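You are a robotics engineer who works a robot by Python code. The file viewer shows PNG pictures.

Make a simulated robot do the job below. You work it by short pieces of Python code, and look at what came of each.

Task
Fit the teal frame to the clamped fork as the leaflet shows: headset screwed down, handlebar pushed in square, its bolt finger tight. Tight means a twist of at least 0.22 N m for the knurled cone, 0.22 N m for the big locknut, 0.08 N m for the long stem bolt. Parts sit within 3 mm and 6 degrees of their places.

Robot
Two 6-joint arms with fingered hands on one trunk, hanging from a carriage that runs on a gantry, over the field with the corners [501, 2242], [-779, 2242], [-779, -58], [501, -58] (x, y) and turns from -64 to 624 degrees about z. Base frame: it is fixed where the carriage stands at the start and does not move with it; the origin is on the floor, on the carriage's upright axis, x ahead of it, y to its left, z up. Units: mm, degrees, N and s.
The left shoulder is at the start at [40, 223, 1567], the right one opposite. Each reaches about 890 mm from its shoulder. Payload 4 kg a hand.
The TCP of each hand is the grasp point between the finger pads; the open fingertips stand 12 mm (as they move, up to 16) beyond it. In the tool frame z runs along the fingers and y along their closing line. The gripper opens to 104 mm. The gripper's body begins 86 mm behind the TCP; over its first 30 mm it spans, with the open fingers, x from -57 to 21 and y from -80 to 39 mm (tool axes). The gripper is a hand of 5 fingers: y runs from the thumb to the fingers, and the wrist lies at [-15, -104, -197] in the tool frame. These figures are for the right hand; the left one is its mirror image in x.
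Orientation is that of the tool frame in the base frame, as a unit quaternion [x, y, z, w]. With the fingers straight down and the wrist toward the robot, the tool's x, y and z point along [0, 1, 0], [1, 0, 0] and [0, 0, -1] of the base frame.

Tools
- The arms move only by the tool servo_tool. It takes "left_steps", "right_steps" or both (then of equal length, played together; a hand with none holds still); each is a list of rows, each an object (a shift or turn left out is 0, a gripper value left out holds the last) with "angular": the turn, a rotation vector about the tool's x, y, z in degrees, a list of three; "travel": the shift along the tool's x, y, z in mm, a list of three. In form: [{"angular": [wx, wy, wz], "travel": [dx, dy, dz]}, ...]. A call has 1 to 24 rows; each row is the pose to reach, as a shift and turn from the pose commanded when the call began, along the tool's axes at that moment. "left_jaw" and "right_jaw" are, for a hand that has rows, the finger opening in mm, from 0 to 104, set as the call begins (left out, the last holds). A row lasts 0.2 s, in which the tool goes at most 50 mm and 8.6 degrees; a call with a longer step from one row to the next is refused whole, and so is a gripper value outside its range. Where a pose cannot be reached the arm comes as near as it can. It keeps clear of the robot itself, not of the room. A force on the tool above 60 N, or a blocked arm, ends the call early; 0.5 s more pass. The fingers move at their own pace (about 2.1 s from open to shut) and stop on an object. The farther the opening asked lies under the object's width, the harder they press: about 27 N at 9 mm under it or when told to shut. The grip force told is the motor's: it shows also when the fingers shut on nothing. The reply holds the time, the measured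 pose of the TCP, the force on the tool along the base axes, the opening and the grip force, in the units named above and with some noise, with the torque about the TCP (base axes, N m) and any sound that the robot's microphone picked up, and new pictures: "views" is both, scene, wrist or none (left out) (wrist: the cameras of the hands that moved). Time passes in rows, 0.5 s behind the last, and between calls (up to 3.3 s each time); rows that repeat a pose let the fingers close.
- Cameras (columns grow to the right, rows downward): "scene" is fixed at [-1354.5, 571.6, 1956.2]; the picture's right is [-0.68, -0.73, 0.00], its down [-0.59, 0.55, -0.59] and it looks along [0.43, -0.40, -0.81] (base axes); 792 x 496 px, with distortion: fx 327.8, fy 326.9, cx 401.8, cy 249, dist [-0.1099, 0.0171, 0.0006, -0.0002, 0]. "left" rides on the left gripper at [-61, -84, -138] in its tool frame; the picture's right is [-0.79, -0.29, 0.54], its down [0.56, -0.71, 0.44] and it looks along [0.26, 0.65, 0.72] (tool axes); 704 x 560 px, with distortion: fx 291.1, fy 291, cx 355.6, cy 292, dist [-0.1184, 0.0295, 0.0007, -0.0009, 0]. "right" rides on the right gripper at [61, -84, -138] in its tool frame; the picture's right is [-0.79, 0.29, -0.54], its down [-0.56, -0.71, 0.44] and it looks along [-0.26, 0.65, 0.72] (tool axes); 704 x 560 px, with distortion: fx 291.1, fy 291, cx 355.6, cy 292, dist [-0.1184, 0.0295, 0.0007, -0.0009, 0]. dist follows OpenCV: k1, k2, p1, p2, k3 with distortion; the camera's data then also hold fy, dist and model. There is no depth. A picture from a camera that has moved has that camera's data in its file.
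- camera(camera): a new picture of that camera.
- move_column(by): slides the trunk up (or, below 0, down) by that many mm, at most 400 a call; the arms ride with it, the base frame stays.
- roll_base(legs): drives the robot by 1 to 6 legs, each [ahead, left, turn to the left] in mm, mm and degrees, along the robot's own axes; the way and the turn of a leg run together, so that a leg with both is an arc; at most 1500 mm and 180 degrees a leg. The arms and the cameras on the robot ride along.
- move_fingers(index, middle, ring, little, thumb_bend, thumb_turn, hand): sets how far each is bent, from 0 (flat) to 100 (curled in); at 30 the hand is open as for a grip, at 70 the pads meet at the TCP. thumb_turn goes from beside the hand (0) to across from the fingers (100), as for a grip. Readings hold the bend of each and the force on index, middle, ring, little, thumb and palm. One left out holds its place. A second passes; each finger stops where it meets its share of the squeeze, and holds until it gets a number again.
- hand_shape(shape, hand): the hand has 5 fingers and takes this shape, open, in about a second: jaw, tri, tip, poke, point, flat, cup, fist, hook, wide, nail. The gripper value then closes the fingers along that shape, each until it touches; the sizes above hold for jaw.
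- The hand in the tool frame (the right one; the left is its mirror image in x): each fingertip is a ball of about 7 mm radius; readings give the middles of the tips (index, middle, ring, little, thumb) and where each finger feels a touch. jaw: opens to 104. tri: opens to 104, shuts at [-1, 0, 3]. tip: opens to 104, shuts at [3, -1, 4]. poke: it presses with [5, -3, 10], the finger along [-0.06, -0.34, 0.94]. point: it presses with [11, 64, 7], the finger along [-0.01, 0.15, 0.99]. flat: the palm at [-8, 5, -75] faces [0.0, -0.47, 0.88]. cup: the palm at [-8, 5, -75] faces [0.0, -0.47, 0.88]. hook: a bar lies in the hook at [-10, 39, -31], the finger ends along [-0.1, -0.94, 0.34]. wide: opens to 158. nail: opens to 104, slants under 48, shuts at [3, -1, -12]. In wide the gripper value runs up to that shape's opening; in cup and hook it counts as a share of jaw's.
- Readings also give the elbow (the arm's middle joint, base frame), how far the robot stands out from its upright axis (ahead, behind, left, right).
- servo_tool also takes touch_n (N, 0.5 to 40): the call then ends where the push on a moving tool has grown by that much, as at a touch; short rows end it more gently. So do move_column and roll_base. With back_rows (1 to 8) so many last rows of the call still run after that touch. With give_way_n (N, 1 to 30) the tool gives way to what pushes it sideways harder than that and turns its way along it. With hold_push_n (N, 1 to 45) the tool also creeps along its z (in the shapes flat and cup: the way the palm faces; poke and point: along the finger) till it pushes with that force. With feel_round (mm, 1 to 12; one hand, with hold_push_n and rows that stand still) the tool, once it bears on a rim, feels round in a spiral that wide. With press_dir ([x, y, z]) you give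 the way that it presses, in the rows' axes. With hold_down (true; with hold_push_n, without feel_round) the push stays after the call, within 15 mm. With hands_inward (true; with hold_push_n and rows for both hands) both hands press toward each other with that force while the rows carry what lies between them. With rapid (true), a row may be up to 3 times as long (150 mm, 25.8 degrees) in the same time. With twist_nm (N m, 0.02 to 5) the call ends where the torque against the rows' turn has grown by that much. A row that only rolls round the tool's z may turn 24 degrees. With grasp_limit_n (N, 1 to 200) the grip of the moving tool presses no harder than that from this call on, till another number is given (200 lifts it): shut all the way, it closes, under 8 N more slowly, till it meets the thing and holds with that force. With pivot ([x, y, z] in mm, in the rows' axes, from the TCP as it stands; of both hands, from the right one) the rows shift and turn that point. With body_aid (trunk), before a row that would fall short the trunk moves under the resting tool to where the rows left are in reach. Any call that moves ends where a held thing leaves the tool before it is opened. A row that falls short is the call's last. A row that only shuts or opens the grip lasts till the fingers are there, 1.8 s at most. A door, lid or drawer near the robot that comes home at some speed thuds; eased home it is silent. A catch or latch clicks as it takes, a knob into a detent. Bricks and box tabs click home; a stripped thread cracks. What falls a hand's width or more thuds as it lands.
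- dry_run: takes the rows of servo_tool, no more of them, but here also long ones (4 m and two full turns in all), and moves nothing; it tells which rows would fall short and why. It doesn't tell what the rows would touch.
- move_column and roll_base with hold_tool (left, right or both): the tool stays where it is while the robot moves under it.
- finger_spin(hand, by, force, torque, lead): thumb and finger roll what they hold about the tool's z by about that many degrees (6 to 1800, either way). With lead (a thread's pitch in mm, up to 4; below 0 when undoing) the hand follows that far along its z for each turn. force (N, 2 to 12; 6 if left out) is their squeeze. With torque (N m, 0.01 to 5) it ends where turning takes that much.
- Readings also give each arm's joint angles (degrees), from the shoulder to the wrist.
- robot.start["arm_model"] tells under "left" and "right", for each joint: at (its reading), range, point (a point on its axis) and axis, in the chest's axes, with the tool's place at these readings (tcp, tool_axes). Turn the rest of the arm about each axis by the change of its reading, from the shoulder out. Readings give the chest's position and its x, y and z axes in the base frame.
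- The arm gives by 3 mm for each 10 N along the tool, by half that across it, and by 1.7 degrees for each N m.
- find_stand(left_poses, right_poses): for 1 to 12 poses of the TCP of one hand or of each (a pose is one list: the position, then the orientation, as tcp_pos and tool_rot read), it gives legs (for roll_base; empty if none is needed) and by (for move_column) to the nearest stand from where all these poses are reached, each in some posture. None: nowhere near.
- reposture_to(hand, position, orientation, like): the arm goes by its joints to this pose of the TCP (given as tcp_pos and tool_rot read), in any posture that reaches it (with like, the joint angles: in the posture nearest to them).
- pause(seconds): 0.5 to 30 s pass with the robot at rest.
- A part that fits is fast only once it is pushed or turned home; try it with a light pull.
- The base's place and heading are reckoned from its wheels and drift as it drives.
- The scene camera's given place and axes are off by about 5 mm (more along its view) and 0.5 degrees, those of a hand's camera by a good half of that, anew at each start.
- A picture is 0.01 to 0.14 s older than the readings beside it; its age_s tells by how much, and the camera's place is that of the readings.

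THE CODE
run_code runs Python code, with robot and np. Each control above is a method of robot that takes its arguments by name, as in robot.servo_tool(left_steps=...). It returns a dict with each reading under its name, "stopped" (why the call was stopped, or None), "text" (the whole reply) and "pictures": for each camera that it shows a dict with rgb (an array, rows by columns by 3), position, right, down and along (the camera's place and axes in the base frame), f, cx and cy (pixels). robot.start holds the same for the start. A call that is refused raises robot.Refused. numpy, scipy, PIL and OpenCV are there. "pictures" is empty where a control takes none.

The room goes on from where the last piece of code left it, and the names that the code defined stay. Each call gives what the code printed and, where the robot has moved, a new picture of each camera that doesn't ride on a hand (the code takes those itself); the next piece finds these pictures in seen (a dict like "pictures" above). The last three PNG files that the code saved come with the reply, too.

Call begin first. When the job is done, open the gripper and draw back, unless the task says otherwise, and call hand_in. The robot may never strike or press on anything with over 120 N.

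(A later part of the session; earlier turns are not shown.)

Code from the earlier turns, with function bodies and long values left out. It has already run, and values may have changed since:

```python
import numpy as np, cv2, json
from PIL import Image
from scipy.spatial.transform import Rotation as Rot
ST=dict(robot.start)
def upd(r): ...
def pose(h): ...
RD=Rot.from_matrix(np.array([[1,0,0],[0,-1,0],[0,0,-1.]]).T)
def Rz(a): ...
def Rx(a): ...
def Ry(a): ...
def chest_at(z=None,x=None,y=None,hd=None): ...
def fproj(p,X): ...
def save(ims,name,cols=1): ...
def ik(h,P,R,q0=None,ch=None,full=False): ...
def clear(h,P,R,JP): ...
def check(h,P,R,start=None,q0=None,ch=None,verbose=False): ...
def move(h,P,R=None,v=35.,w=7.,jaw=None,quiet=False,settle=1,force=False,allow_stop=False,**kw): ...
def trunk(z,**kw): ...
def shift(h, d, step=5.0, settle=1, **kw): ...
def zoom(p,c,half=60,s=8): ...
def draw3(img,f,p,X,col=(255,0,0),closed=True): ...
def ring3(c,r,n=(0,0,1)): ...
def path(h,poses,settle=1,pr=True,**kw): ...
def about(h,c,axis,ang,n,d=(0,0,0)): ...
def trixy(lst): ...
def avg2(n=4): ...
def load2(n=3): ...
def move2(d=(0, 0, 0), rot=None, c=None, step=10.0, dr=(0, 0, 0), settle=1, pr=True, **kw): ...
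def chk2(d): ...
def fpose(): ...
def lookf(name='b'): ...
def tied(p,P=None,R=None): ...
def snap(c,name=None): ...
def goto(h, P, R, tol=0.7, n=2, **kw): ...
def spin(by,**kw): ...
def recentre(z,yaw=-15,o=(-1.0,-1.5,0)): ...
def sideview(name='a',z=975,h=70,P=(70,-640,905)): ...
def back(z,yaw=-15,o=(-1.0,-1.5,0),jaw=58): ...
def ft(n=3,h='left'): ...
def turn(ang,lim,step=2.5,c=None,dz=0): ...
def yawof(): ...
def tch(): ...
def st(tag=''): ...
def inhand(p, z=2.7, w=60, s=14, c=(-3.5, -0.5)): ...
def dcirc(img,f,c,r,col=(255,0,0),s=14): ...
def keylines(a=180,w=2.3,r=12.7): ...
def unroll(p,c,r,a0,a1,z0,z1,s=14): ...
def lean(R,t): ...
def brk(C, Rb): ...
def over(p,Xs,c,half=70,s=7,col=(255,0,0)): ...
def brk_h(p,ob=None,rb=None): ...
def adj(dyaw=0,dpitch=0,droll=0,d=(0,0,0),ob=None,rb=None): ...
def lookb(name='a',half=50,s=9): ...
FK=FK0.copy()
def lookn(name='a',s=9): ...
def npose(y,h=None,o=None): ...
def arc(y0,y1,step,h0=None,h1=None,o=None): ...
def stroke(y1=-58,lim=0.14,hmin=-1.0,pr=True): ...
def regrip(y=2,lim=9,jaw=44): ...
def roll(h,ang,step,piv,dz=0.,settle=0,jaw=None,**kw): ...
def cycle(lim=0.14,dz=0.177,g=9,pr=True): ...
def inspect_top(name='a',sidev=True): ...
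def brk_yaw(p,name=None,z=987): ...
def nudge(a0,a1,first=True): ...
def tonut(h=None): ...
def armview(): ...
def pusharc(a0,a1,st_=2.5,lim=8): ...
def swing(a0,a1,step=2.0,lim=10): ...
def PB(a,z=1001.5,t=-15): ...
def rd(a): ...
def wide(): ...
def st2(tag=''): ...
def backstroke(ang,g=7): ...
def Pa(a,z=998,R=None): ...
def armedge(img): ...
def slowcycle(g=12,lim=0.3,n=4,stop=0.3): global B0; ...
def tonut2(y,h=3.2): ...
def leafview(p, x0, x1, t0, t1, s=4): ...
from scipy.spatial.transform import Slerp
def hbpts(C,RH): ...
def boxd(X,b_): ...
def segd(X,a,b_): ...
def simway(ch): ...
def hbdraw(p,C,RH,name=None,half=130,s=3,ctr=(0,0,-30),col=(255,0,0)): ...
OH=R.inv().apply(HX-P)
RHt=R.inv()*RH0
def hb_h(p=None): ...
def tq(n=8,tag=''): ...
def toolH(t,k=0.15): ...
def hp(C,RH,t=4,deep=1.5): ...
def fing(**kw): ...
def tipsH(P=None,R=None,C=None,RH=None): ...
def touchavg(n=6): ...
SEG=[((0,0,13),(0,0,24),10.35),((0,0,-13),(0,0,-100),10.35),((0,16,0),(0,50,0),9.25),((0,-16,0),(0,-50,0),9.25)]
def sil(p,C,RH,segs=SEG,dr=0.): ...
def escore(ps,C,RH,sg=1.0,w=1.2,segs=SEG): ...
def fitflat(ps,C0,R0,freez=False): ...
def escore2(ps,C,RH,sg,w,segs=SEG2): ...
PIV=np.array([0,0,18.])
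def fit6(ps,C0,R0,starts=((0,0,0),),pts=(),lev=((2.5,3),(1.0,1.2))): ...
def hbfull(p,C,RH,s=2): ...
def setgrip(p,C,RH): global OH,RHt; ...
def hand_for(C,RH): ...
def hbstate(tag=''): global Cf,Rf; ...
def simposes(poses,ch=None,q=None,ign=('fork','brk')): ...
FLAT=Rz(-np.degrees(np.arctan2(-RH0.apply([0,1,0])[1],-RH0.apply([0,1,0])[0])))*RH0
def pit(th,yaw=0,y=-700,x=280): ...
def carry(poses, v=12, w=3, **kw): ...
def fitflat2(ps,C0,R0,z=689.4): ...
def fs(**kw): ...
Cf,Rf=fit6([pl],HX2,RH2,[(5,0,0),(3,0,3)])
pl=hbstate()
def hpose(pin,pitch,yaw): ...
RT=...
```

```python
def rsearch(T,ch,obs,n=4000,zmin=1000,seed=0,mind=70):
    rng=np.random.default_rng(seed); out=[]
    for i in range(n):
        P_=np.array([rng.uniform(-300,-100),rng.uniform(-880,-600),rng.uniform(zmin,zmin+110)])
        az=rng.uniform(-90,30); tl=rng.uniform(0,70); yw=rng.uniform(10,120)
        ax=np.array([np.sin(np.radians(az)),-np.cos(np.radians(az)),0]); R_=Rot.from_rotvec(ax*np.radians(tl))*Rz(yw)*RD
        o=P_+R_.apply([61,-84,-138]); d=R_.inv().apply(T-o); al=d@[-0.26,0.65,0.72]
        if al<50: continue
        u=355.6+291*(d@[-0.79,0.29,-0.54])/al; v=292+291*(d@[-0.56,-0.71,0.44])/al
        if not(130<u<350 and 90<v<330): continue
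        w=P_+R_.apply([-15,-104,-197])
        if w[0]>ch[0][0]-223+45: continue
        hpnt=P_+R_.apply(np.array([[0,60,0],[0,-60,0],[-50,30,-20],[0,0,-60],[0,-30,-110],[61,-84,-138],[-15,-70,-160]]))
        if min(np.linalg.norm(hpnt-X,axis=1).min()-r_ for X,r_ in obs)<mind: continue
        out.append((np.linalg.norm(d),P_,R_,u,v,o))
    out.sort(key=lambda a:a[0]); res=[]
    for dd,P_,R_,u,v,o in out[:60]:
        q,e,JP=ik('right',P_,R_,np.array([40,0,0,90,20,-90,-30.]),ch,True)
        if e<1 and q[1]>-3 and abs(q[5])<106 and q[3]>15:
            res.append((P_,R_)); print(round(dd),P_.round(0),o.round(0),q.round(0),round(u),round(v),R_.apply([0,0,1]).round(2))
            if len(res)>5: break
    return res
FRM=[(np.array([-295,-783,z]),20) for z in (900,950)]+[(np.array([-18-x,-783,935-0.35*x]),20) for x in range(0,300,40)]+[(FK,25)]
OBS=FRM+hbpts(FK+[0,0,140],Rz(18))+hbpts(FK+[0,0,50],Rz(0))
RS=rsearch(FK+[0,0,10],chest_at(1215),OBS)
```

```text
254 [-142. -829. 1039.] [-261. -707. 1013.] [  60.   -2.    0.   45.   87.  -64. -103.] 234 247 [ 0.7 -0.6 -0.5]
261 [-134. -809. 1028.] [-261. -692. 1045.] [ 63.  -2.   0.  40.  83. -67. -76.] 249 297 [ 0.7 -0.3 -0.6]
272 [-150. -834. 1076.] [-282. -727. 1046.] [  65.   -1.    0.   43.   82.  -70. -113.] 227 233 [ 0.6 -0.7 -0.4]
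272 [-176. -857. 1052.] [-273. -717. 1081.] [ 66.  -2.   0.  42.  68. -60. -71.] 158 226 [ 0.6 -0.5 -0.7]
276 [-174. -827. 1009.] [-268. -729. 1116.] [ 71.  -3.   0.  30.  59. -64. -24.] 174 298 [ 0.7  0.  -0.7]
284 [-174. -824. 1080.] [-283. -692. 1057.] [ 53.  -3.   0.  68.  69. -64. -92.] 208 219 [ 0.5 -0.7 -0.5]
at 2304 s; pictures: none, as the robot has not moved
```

```python
trunk(1215)
pl=hbstate()
carry([hpose((240,-700,1030),64,-30),hpose((190,-700,1100),72,-46),hpose((130,-705,1160),84,-62),hpose((80,-735,1168),90,-72)],v=11,w=2.5)
pl=hbstate(); print(ST['left_finger forces'],np.degrees(Rf.as_rotvec()),ST['left_joint angles'])
Image.fromarray(hbfull(pl,Cf,Rf)).save('b.png')
```

```text
chest [-139.3, -57.5, 1216.8] None []
fit -84.7 [0.2, 0.5, 1.4, 0.4, 0.6, -0.5]
 2306.4 C [ 281.9 -688.6  925.4] stub in tool [ -7.    3.7 -10.6] relrot [ 9.6  0.7 -5.1] tipdist 24.7 12.9 14.9
left [141.7, -706.2, 1128.7] F=[-0.7, 0.0, -4.8] T=[-0.01, 0.03, -0.01] gap=8.5 ff=[12.3, 8.7, 5.6, 0.0, 14.7, 0.1] stop=None []
left [69.9, -736.2, 1160.8] F=[0.6, -0.3, -5.5] T=[-0.01, 0.04, 0.02] gap=8.1 ff=[10.8, 8.8, 5.8, 0.0, 15.5, 0.1] stop=None []
fit -86.8 [-0.1, -0.6, -0.3, -0.2, 2.2, 3.6]
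 2314.6 C [  80.7 -736.8 1149.9] stub in tool [ -6.8   4.3 -10.2] relrot [ 9.5  2.6 -1.3] tipdist 23.5 10.8 15.5
[10.8, 8.8, 5.8, 0.0, 15.5, 0.1] [-0.6  1.9 21.7] [33.8, 14.5, 0.0, 105.0, 49.5, -52.4, 68.5]
at 2315 s; pictures: scene, b.png
```

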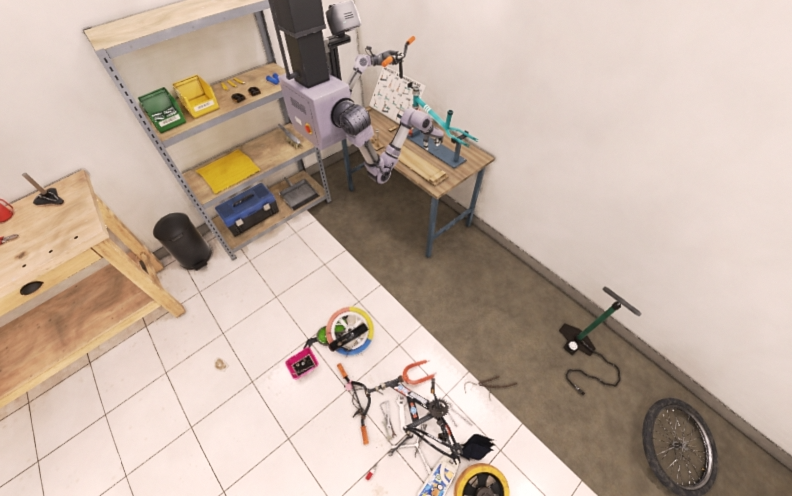

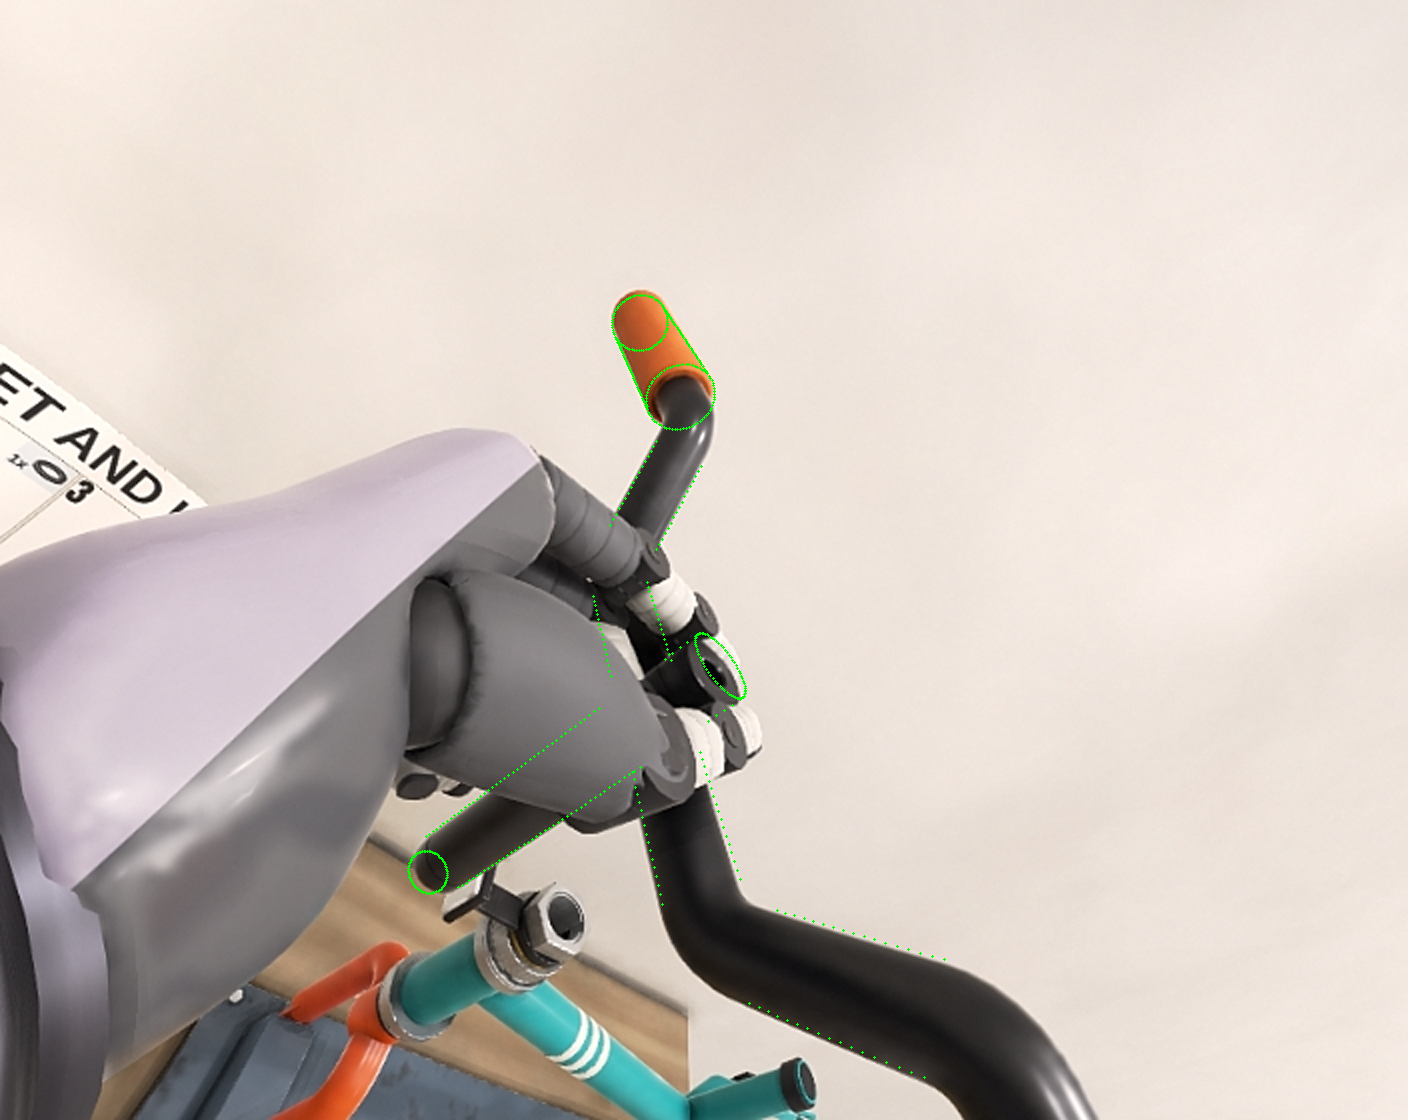

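```python
PV,RV=RS[1]
P,R=pose('right'); print(P)
sl=Slerp([0,1],Rot.concatenate([R,RV]))
W1=(np.array([-330,-660,1060.]),sl(0.5))
e1=check('right',*W1,verbose=True); check('right',PV,RV,start=W1,q0=e1[3],verbose=True)
```

```text
[-408.4 -519.3  916. ]
check right [-330. -660. 1060.] err 0.0 q [ 34.  11.   0. 115.  43. -88.  -6.] minq2 2 clear 251 table
check right [-134.3 -808.8 1028.3] err 0.0 q [ 63.  -2.   0.  39.  84. -67. -77.] minq2 -2 clear 144 rest
at 2315 s; pictures: none, as the robot has not moved
```

```python
HPTS=np.array([[10,45,5],[0,-45,5],[-10,45,5],[-50,30,-30],[-50,0,-65],[0,0,-60],[0,-30,-110],[-45,-30,-110],[61,-84,-138],[-15,-70,-160],[-15,-104,-197]])
def rclear(A,B,obs):
    sl=Slerp([0,1],Rot.concatenate([A[1],B[1]])); m=1e9
    for u in np.linspace(0,1,12):
        hp_=A[0]*(1-u)+B[0]*u+sl(u).apply(HPTS); m=min(m,min(np.linalg.norm(hp_-X,axis=1).min()-r_ for X,r_ in obs))
    return m
c1,c2=rclear(pose('right'),W1,FRM),rclear(W1,(PV,RV),FRM); print(c1,c2)
assert min(c1,c2)>55
move('right',*W1,v=30,w=7); move('right',PV,RV,v=25,w=7,settle=2)
pr=snap('right'); pl=snap('left')
Image.fromarray(hbfull(pr,Cf,Rf)).save('b.png')
i1,f=zoom(pr,fproj(pr,FK)[0],40,8); draw3(i1,f,pr,ring3(FK,11.1)); draw3(i1,f,pr,ring3(FK,17),(0,255,0))
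i2,f=zoom(pl,fproj(pl,FK)[0],40,8); draw3(i2,f,pl,ring3(FK,11.1)); draw3(i2,f,pl,ring3(FK,17),(0,255,0))
save([i1,i2],'c',2); print(ST['left_finger forces'])
```

```text
125.92418786782812 78.5358319100474
right at [-331.2 -659.5 1059.6] err 1.4mm 0.2deg F=[0.2, 0.0, -0.3] gap=53.2 stop=None []
right at [-136.1 -810.5 1029. ] err 2.6mm 0.2deg F=[-0.1, 0.1, -1.1] gap=53.2 stop=None []
[11.8, 10.9, 8.2, 0.0, 14.7, 0.0]
at 2320 s; pictures: scene, b.png, c.png
```

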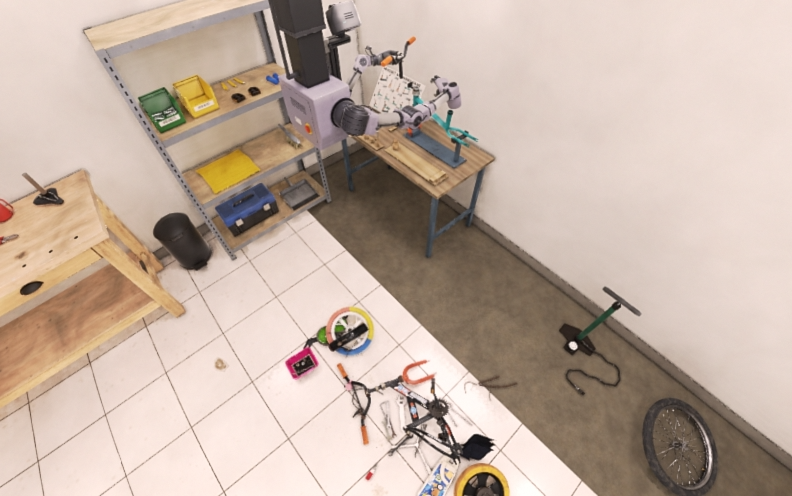

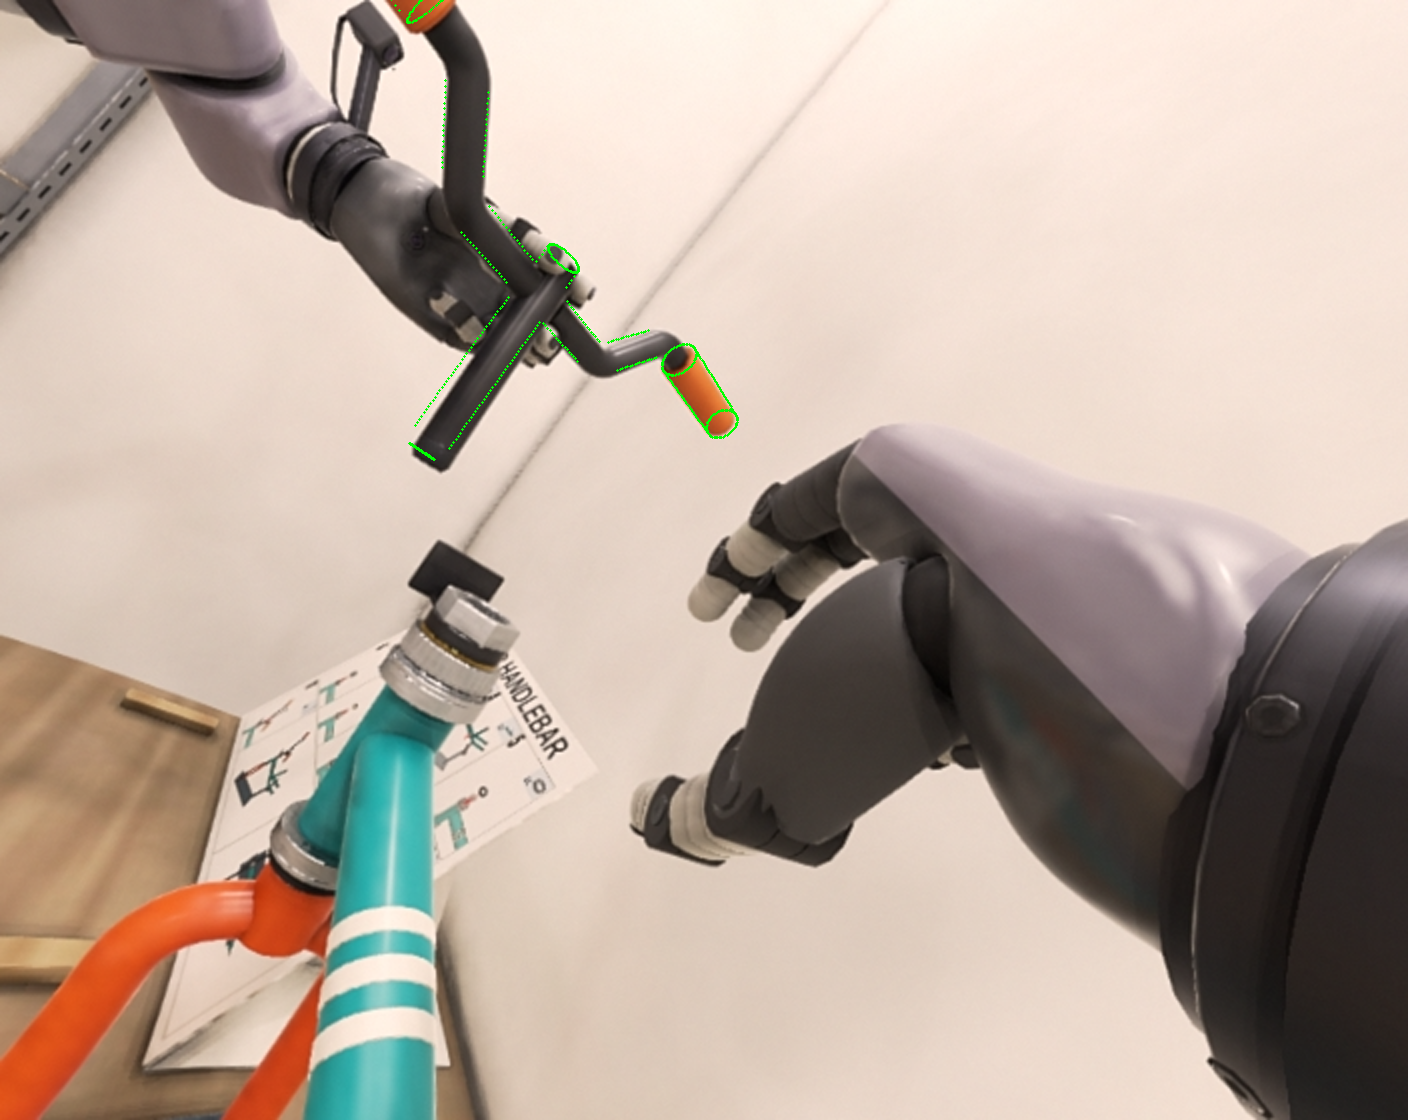

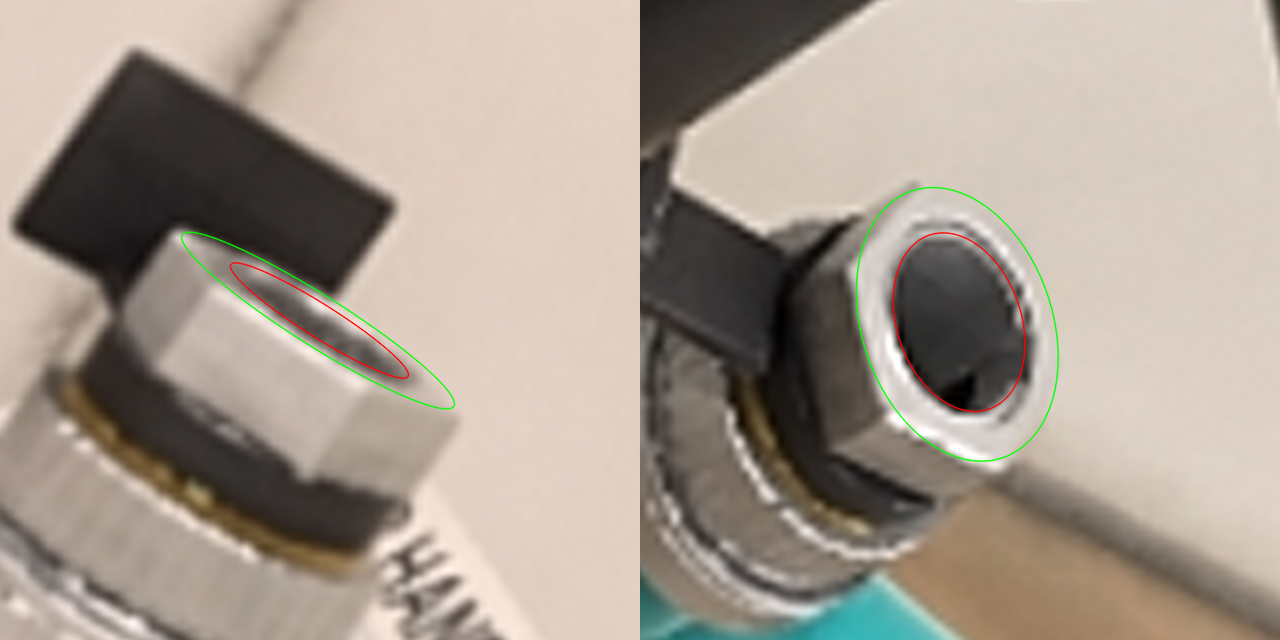

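```python
def two(tag='',show=True,pl=None,pr=None,C=None,RH=None):
    global Cf,Rf
    pr=pr or snap('right'); pl=pl or snap('left')
    if C is None: C,RH=hb_h(pl)
    Cf,Rf=fit6([pl,pr],C,RH,lev=((1.5,2.0),(0.8,1.0))); setgrip(pl,Cf,Rf)
    tip=Cf+Rf.apply([0,0,-109.5]); n=Rf.apply([0,0,1])
    print(tag,ST['clock'],'C',Cf.round(1),'tip-FK',(tip-FK).round(1),'rot',np.degrees(Rf.as_rotvec()).round(1),'stub in tool',(OH+RHt.apply(PIV)).round(1),'relrot',np.degrees((toolH(0)*RHt).as_rotvec()).round(1),ST['left_finger forces'][:5])
    if show:
        ims=[]
        for p in (pr,pl):
            img,f=zoom(p,fproj(p,(tip+FK)/2+[0,0,12])[0],55,8)
            for u in f(fproj(p,sil(p,Cf,Rf,SEG[1:2]))): cv2.circle(img,(int(u[0]),int(u[1])),2,(0,255,0),-1)
            draw3(img,f,p,ring3(tip,7.5,n),(0,255,0)); draw3(img,f,p,ring3(FK,11.1)); ims.append(img)
        save(ims,'c',2)
    return pl,pr
two(pl=pl,pr=pr,C=Cf+[-2,-3,-3],RH=Rf,show=False)
Image.fromarray(np.hstack([hbfull(pr,Cf,Rf)[:700,200:900],hbfull(pl,Cf,Rf)[270:970,300:1000]])).save('b.png')
simposes([(FK+[0,0,132],Rz(17))])
```

```text
fit -196.1 [-0.9, 1.1, 0.3, -0.6, 0.5, 1.1]
 2319.6 C [  77.7 -738.9 1147.2] tip-FK [92.2 40.8 37.3] rot [-1.3  2.3 22.8] stub in tool [-3.9  4.6 -6.9] relrot [ 8.9  3.1 -0.2] [11.8, 10.9, 8.2, 0.0, 14.7]
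[-18.0, -783.0, 1132.0] [42.0, 0.0, 0.0, 92.0, 45.0, -56.0, 58.0] 0.0 115 brk | bar -3 wall arm 138 tip [-18.0, -783.0, 1023.0] elb [86.0, -348.0, 980.0]
at 2320 s; pictures: b.png
```

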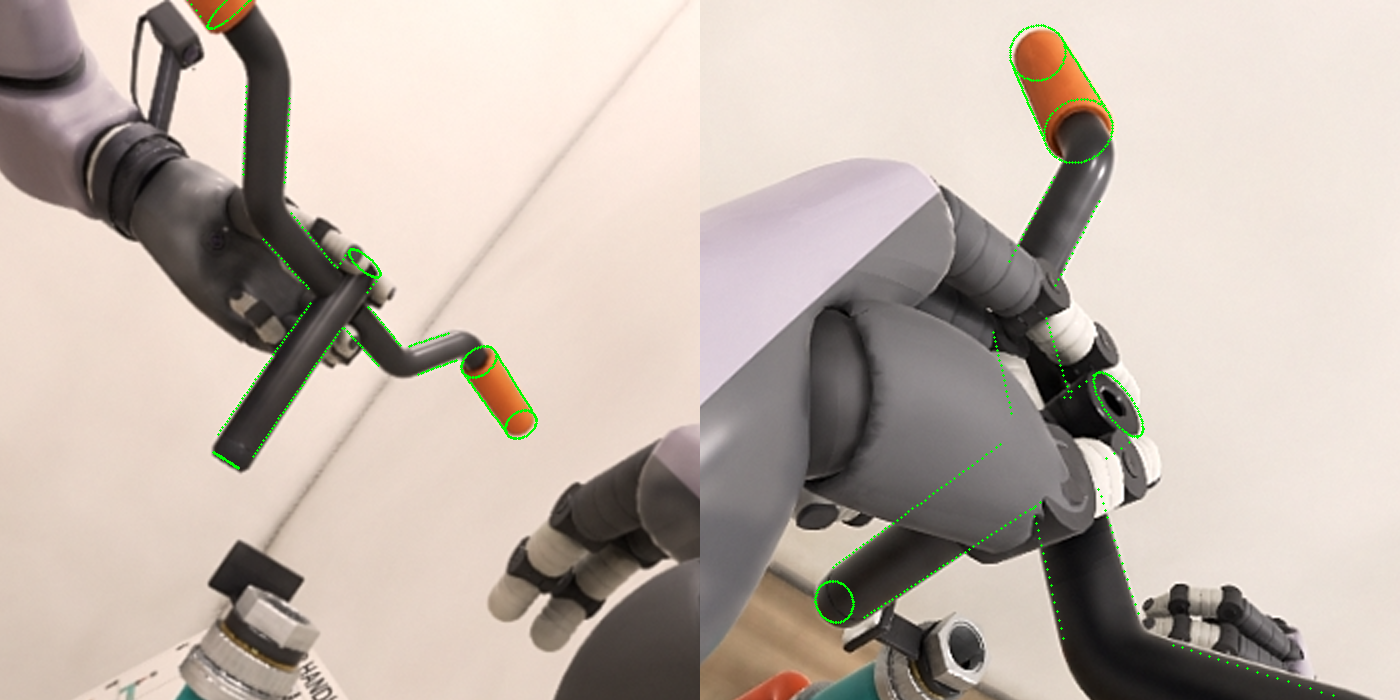

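```python
carry([(FK+[0,0,140],Rz(19))],v=6,w=2,touch_n=3)
pl,pr=two()
Image.fromarray(hbfull(pr,Cf,Rf)).save('b.png')
```

```text
left [-26.8, -778.7, 1152.0] F=[0.6, -0.2, -4.0] T=[0.0, 0.06, -0.01] gap=7.7 ff=[12.0, 10.8, 8.5, 0.0, 14.5, 0.0] stop=None []
fit -176.8 [0.9, -0.0, 0.9, 0.3, 1.3, -0.1]
 2324.5 C [ -18.6 -781.3 1139.4] tip-FK [-3.   1.5 29.5] rot [ 0.1  1.4 18.9] stub in tool [-4.8  4.9 -7.7] relrot [ 9.2  4.4 -0.2] [12.0, 10.8, 8.5, 0.0, 14.5]
at 2325 s; pictures: scene, c.png, b.png
```

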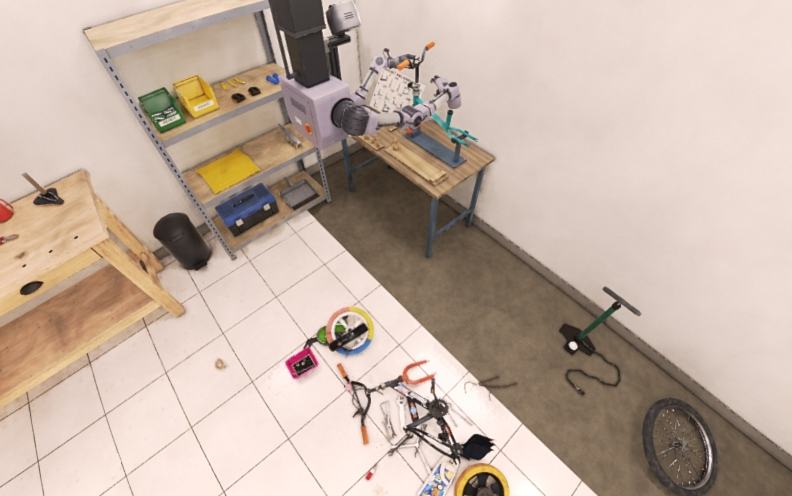

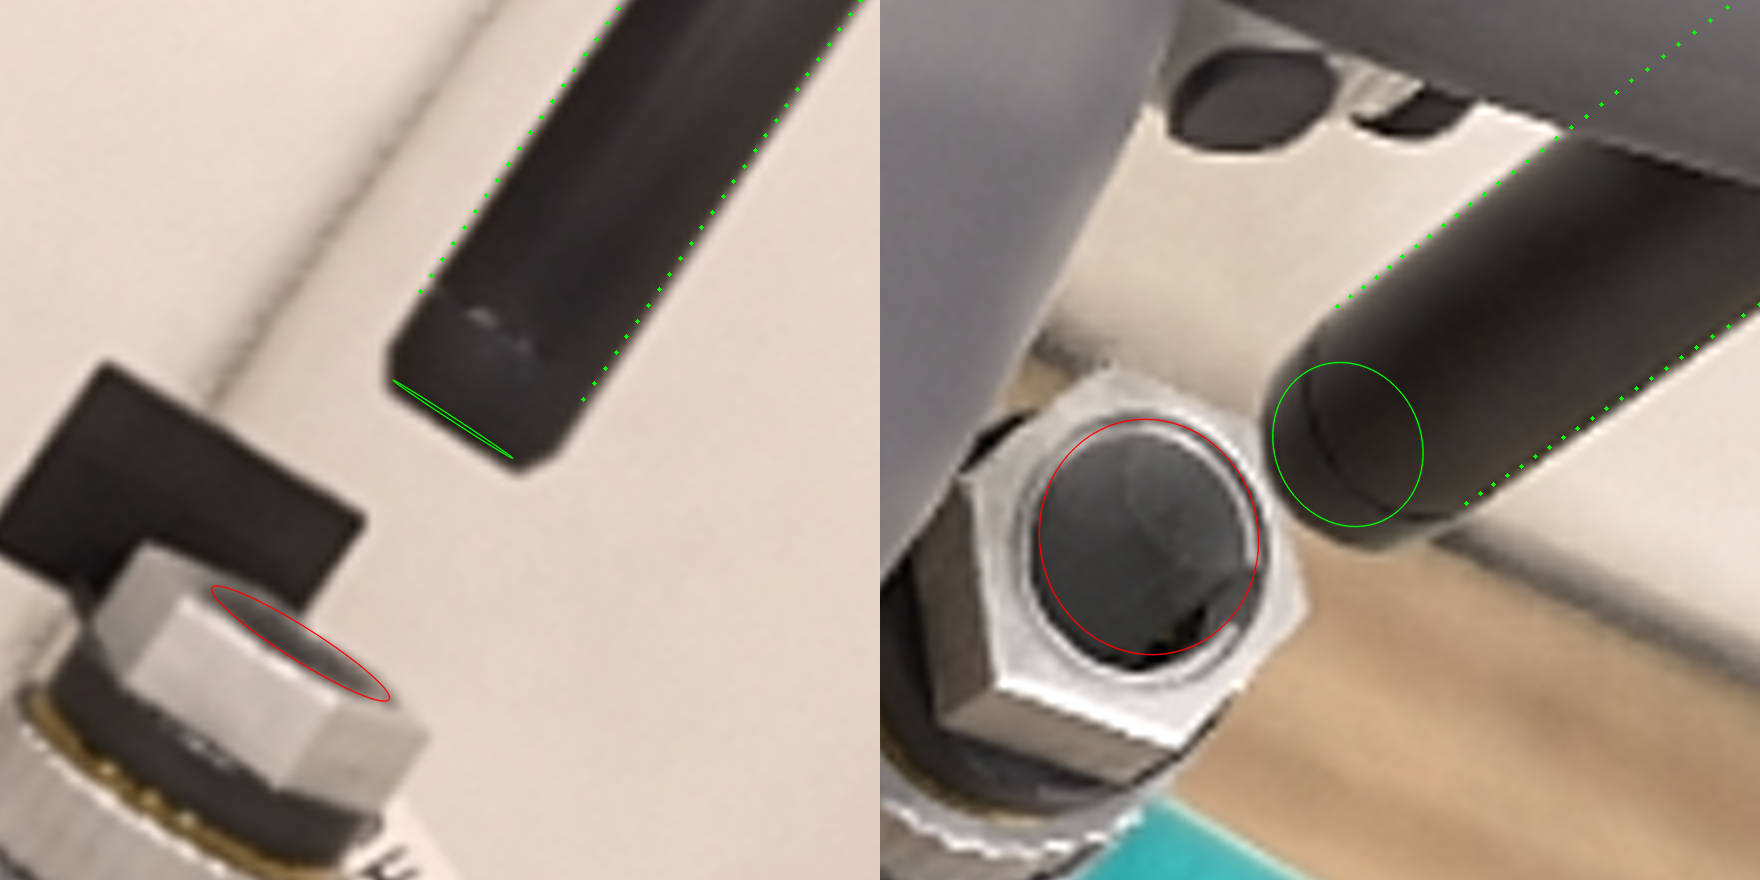

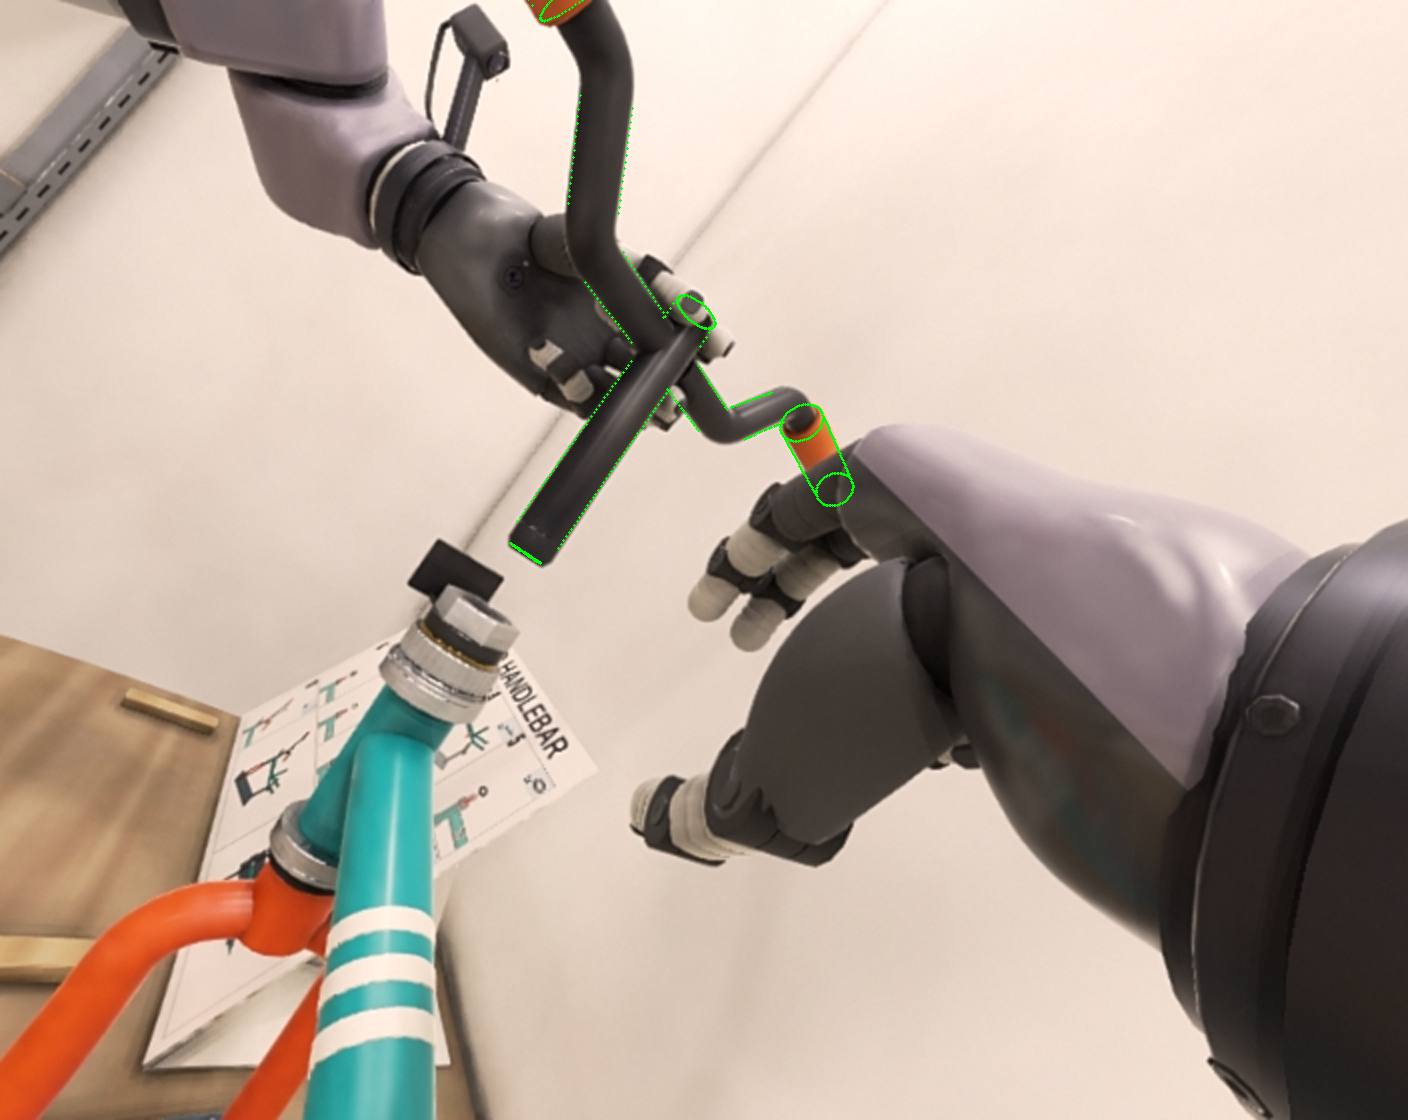

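```python
carry([(FK+[0,0,128],Rz(19)),(FK+[0,0,115.5],Rz(19))],v=3,w=0.7,touch_n=3)
pl,pr=two()
```

```text
left [-26.0, -781.3, 1128.5] F=[-0.4, 0.2, -5.0] T=[0.01, 0.04, 0.0] gap=7.7 ff=[11.8, 10.7, 8.4, 0.1, 14.6, 0.0] stop=None []
fit -171.4 [0.4, 0.5, 0.2, 0.2, 1.1, -0.4]
 2326.9 C [ -18.2 -783.2 1116.3] tip-FK [-2.2 -0.6  6.3] rot [ 0.   1.2 18.4] stub in tool [-5.   4.6 -8.2] relrot [ 9.5  5.5 -0.6] [11.8, 10.7, 8.4, 0.1, 14.6]
at 2327 s; pictures: scene, c.png
```

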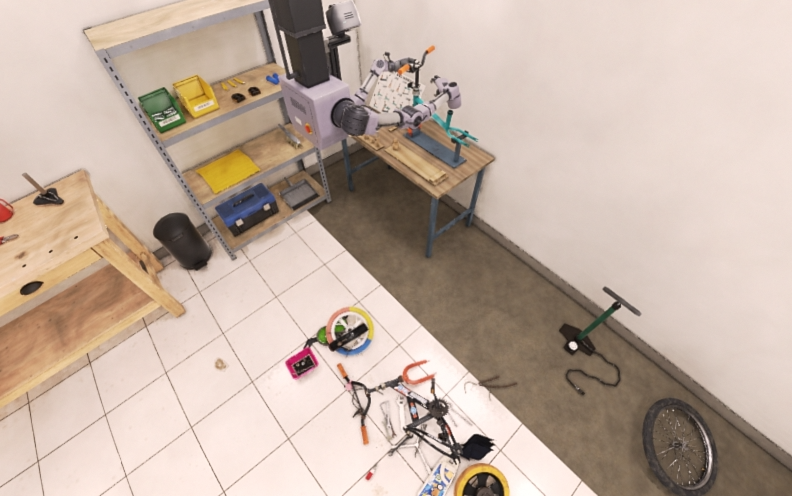

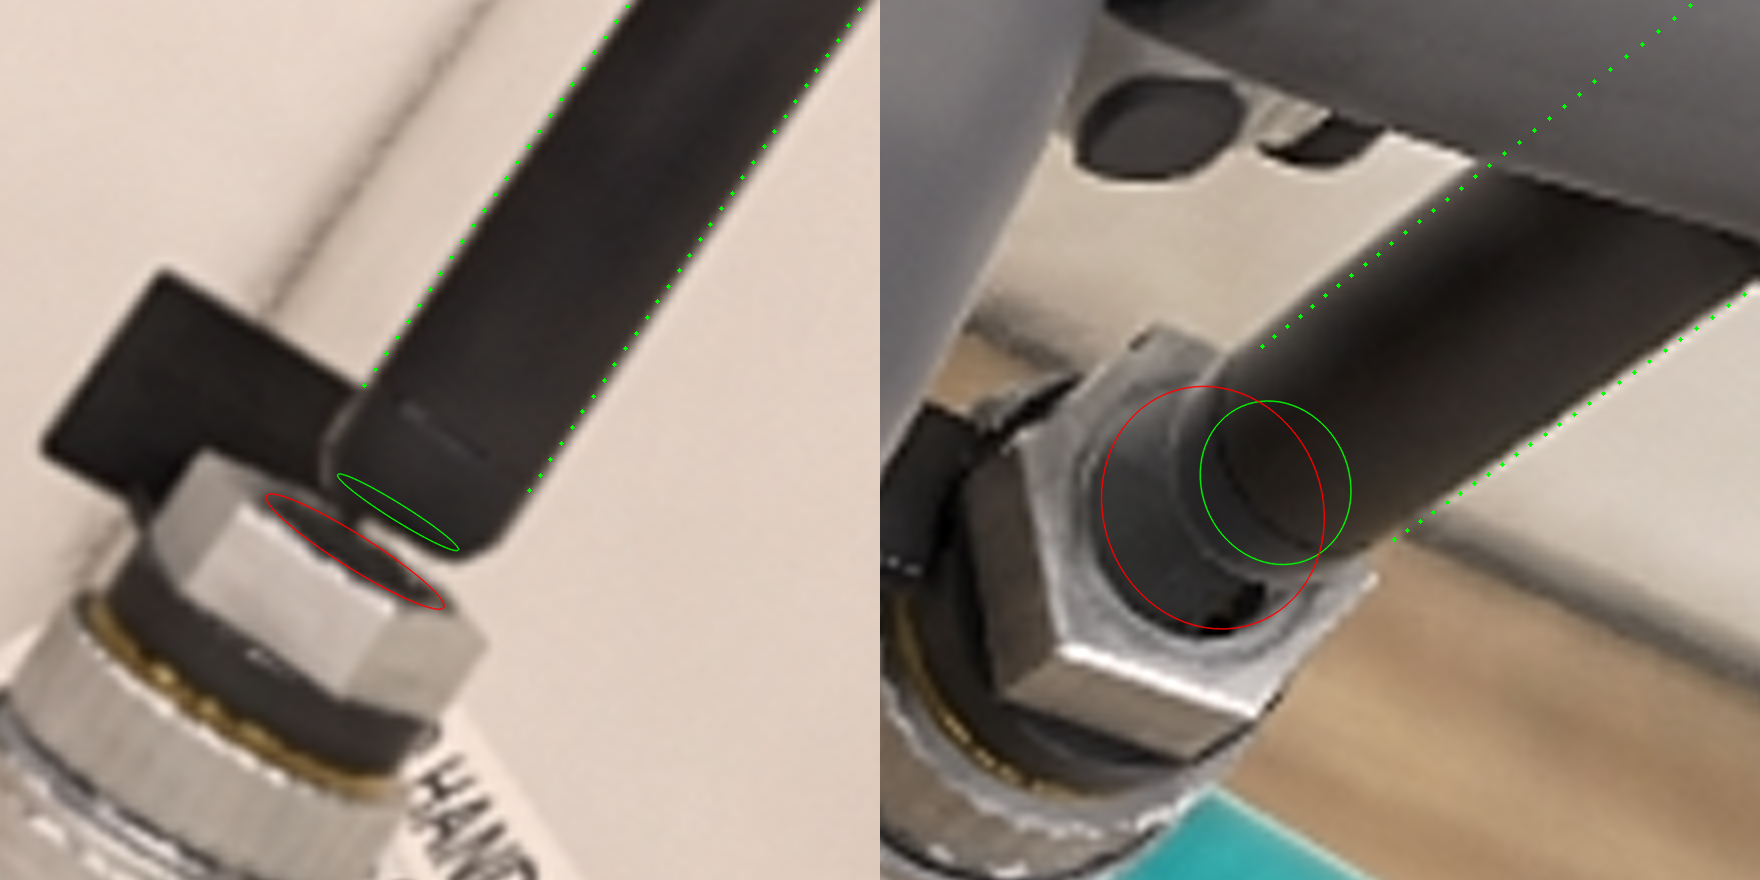

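```python
carry([(FK+[0,0.2,114],Rz(18.5)*Ry(0.2))],v=1,w=0.35)
r=shift('left',[0,0,-26],step=1.3,touch_n=3)
d=tq(1)
pl,pr=two()
```

```text
left [-27.7, -780.2, 1128.1] F=[0.0, -0.5, -5.0] T=[0.01, 0.04, -0.03] gap=7.7 ff=[11.8, 10.6, 8.7, 0.0, 14.6, 0.0] stop=None []
left [-27.5, -781.1, 1102.2] F=[-0.1, 0.5, -4.6] T=[0.07, 0.08, 0.0] gap=7.6 ff=[12.0, 11.1, 9.2, 0.0, 14.8, 0.0] stop=None []
 z 1102.1 F [0.18, -0.07, -4.83] Tmid [0.019, 0.063, 0.002] about closing -0.058 tipdist 22.3 ['left_touch: [[-6.3, 15.6, -1.8], [9.1, 5.2, -16.9], [26.1, 19.0, -2.9], -, [-5.3, -4.6, -2.7]]']
fit -180.5 [0.7, -0.0, -0.4, 0.3, 1.0, -0.4]
 2333.1 C [ -18.9 -782.6 1089.8] tip-FK [ -2.5   0.5 -20.2] rot [ 0.2  1.  18.1] stub in tool [-4.5  4.8 -8.9] relrot [ 9.8  6.5 -0.9] [12.0, 11.0, 9.2, 0.1, 14.7]
at 2333 s; pictures: scene, c.png
```

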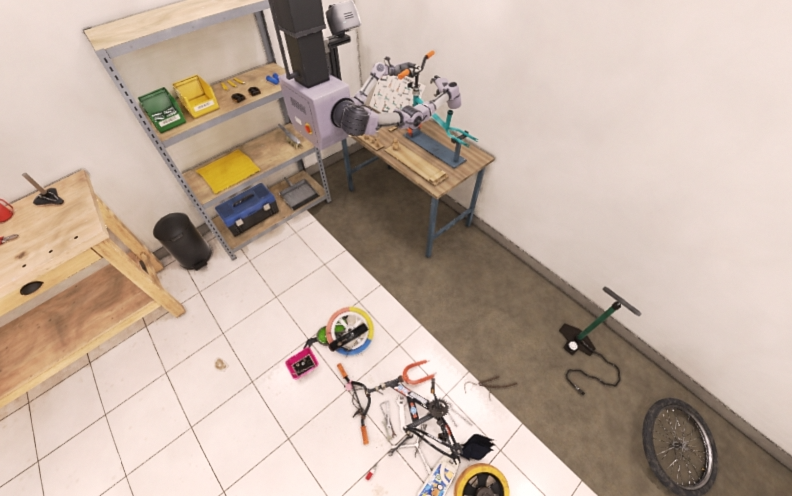

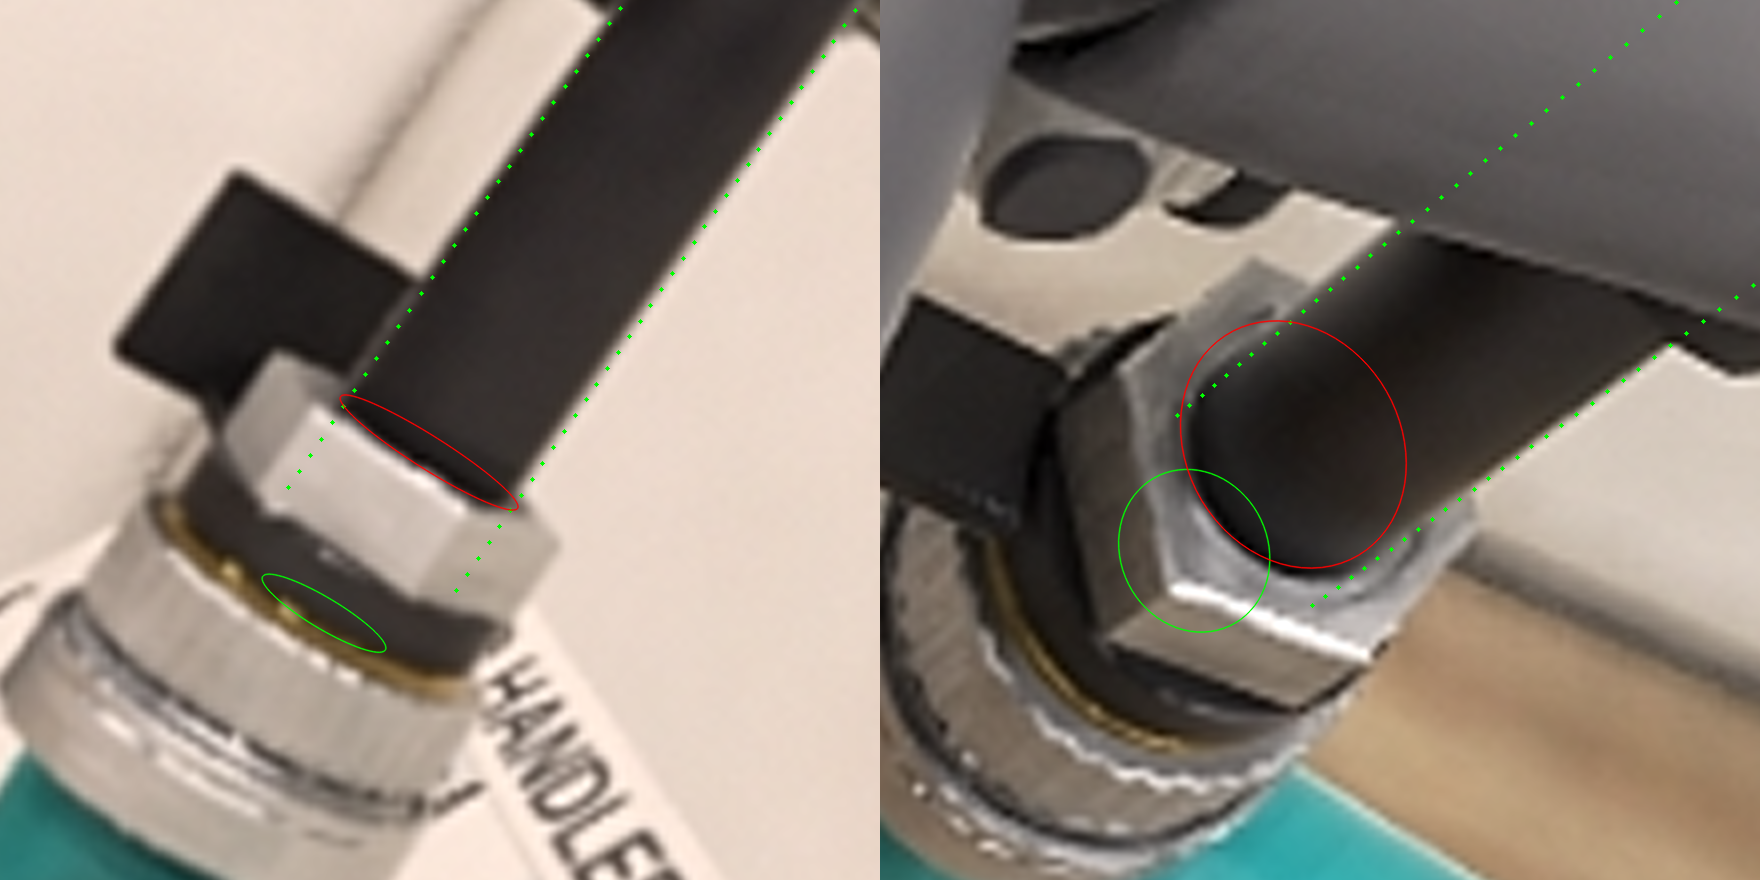

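```python
r=shift('left',[0,0,-10],step=1.3,touch_n=3)
snap('left')
r=path('left',about('left',FK,[0,0,1],-18,18),touch_n=3); d=tq(1)
pl,pr=two()
P,R=pose('left')
for nm,X in (('little tip',[42.2,-9.7,-62]),('little dip',[46,5,-40]),('little pip',[52,28,-48]),('mcp',[50,25,-85]),('ring',[27,22,0]),('palm',[50,-20,-110])): print(nm,(P+R.apply(X)).round(0))
Image.fromarray(hbfull(pr,Cf,Rf)).save('b.png')
```

```text
left [-26.0, -780.8, 1090.9] F=[0.0, 0.1, -5.1] T=[0.05, 0.05, -0.03] gap=7.6 ff=[11.9, 11.2, 9.3, 0.0, 14.7, 0.0] stop=None []
left [-24.3, -779.3, 1090.3] F=[0.2, -0.1, -5.9] T=[0.03, -0.08, 0.0] gap=7.4 ff=[12.8, 10.9, 8.6, 0.0, 14.6, 0.0] stop=None []
 z 1090.3 F [0.18, -0.27, -5.53] Tmid [0.049, 0.032, -0.018] about closing -0.039 tipdist 22.3 ['left_touch: [[-7.0, 15.1, -3.3], [8.8, 5.4, -17.7], [24.3, 20.5, -2.7], -, [-5.1, -4.5, -2.2]]']
fit -166.2 [0.9, 0.0, 0.8, -0.2, 0.2, -0.6]
 2339.8 C [ -16.3 -783.2 1079.2] tip-FK [ -0.2   0.5 -30.8] rot [ 0.4  1.2 -0.3] stub in tool [-5.2  4.8 -9.8] relrot [ 9.5  6.8 -1.5] [11.1, 8.1, 7.9, 0.0, 14.3]
little tip [  40. -768. 1055.]
little dip [  19. -783. 1049.]
little pip [  28. -806. 1044.]
mcp [  65. -802. 1050.]
ring [ -22. -801. 1064.]
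palm [  88. -756. 1051.]
at 2340 s; pictures: scene, c.png, b.png
```

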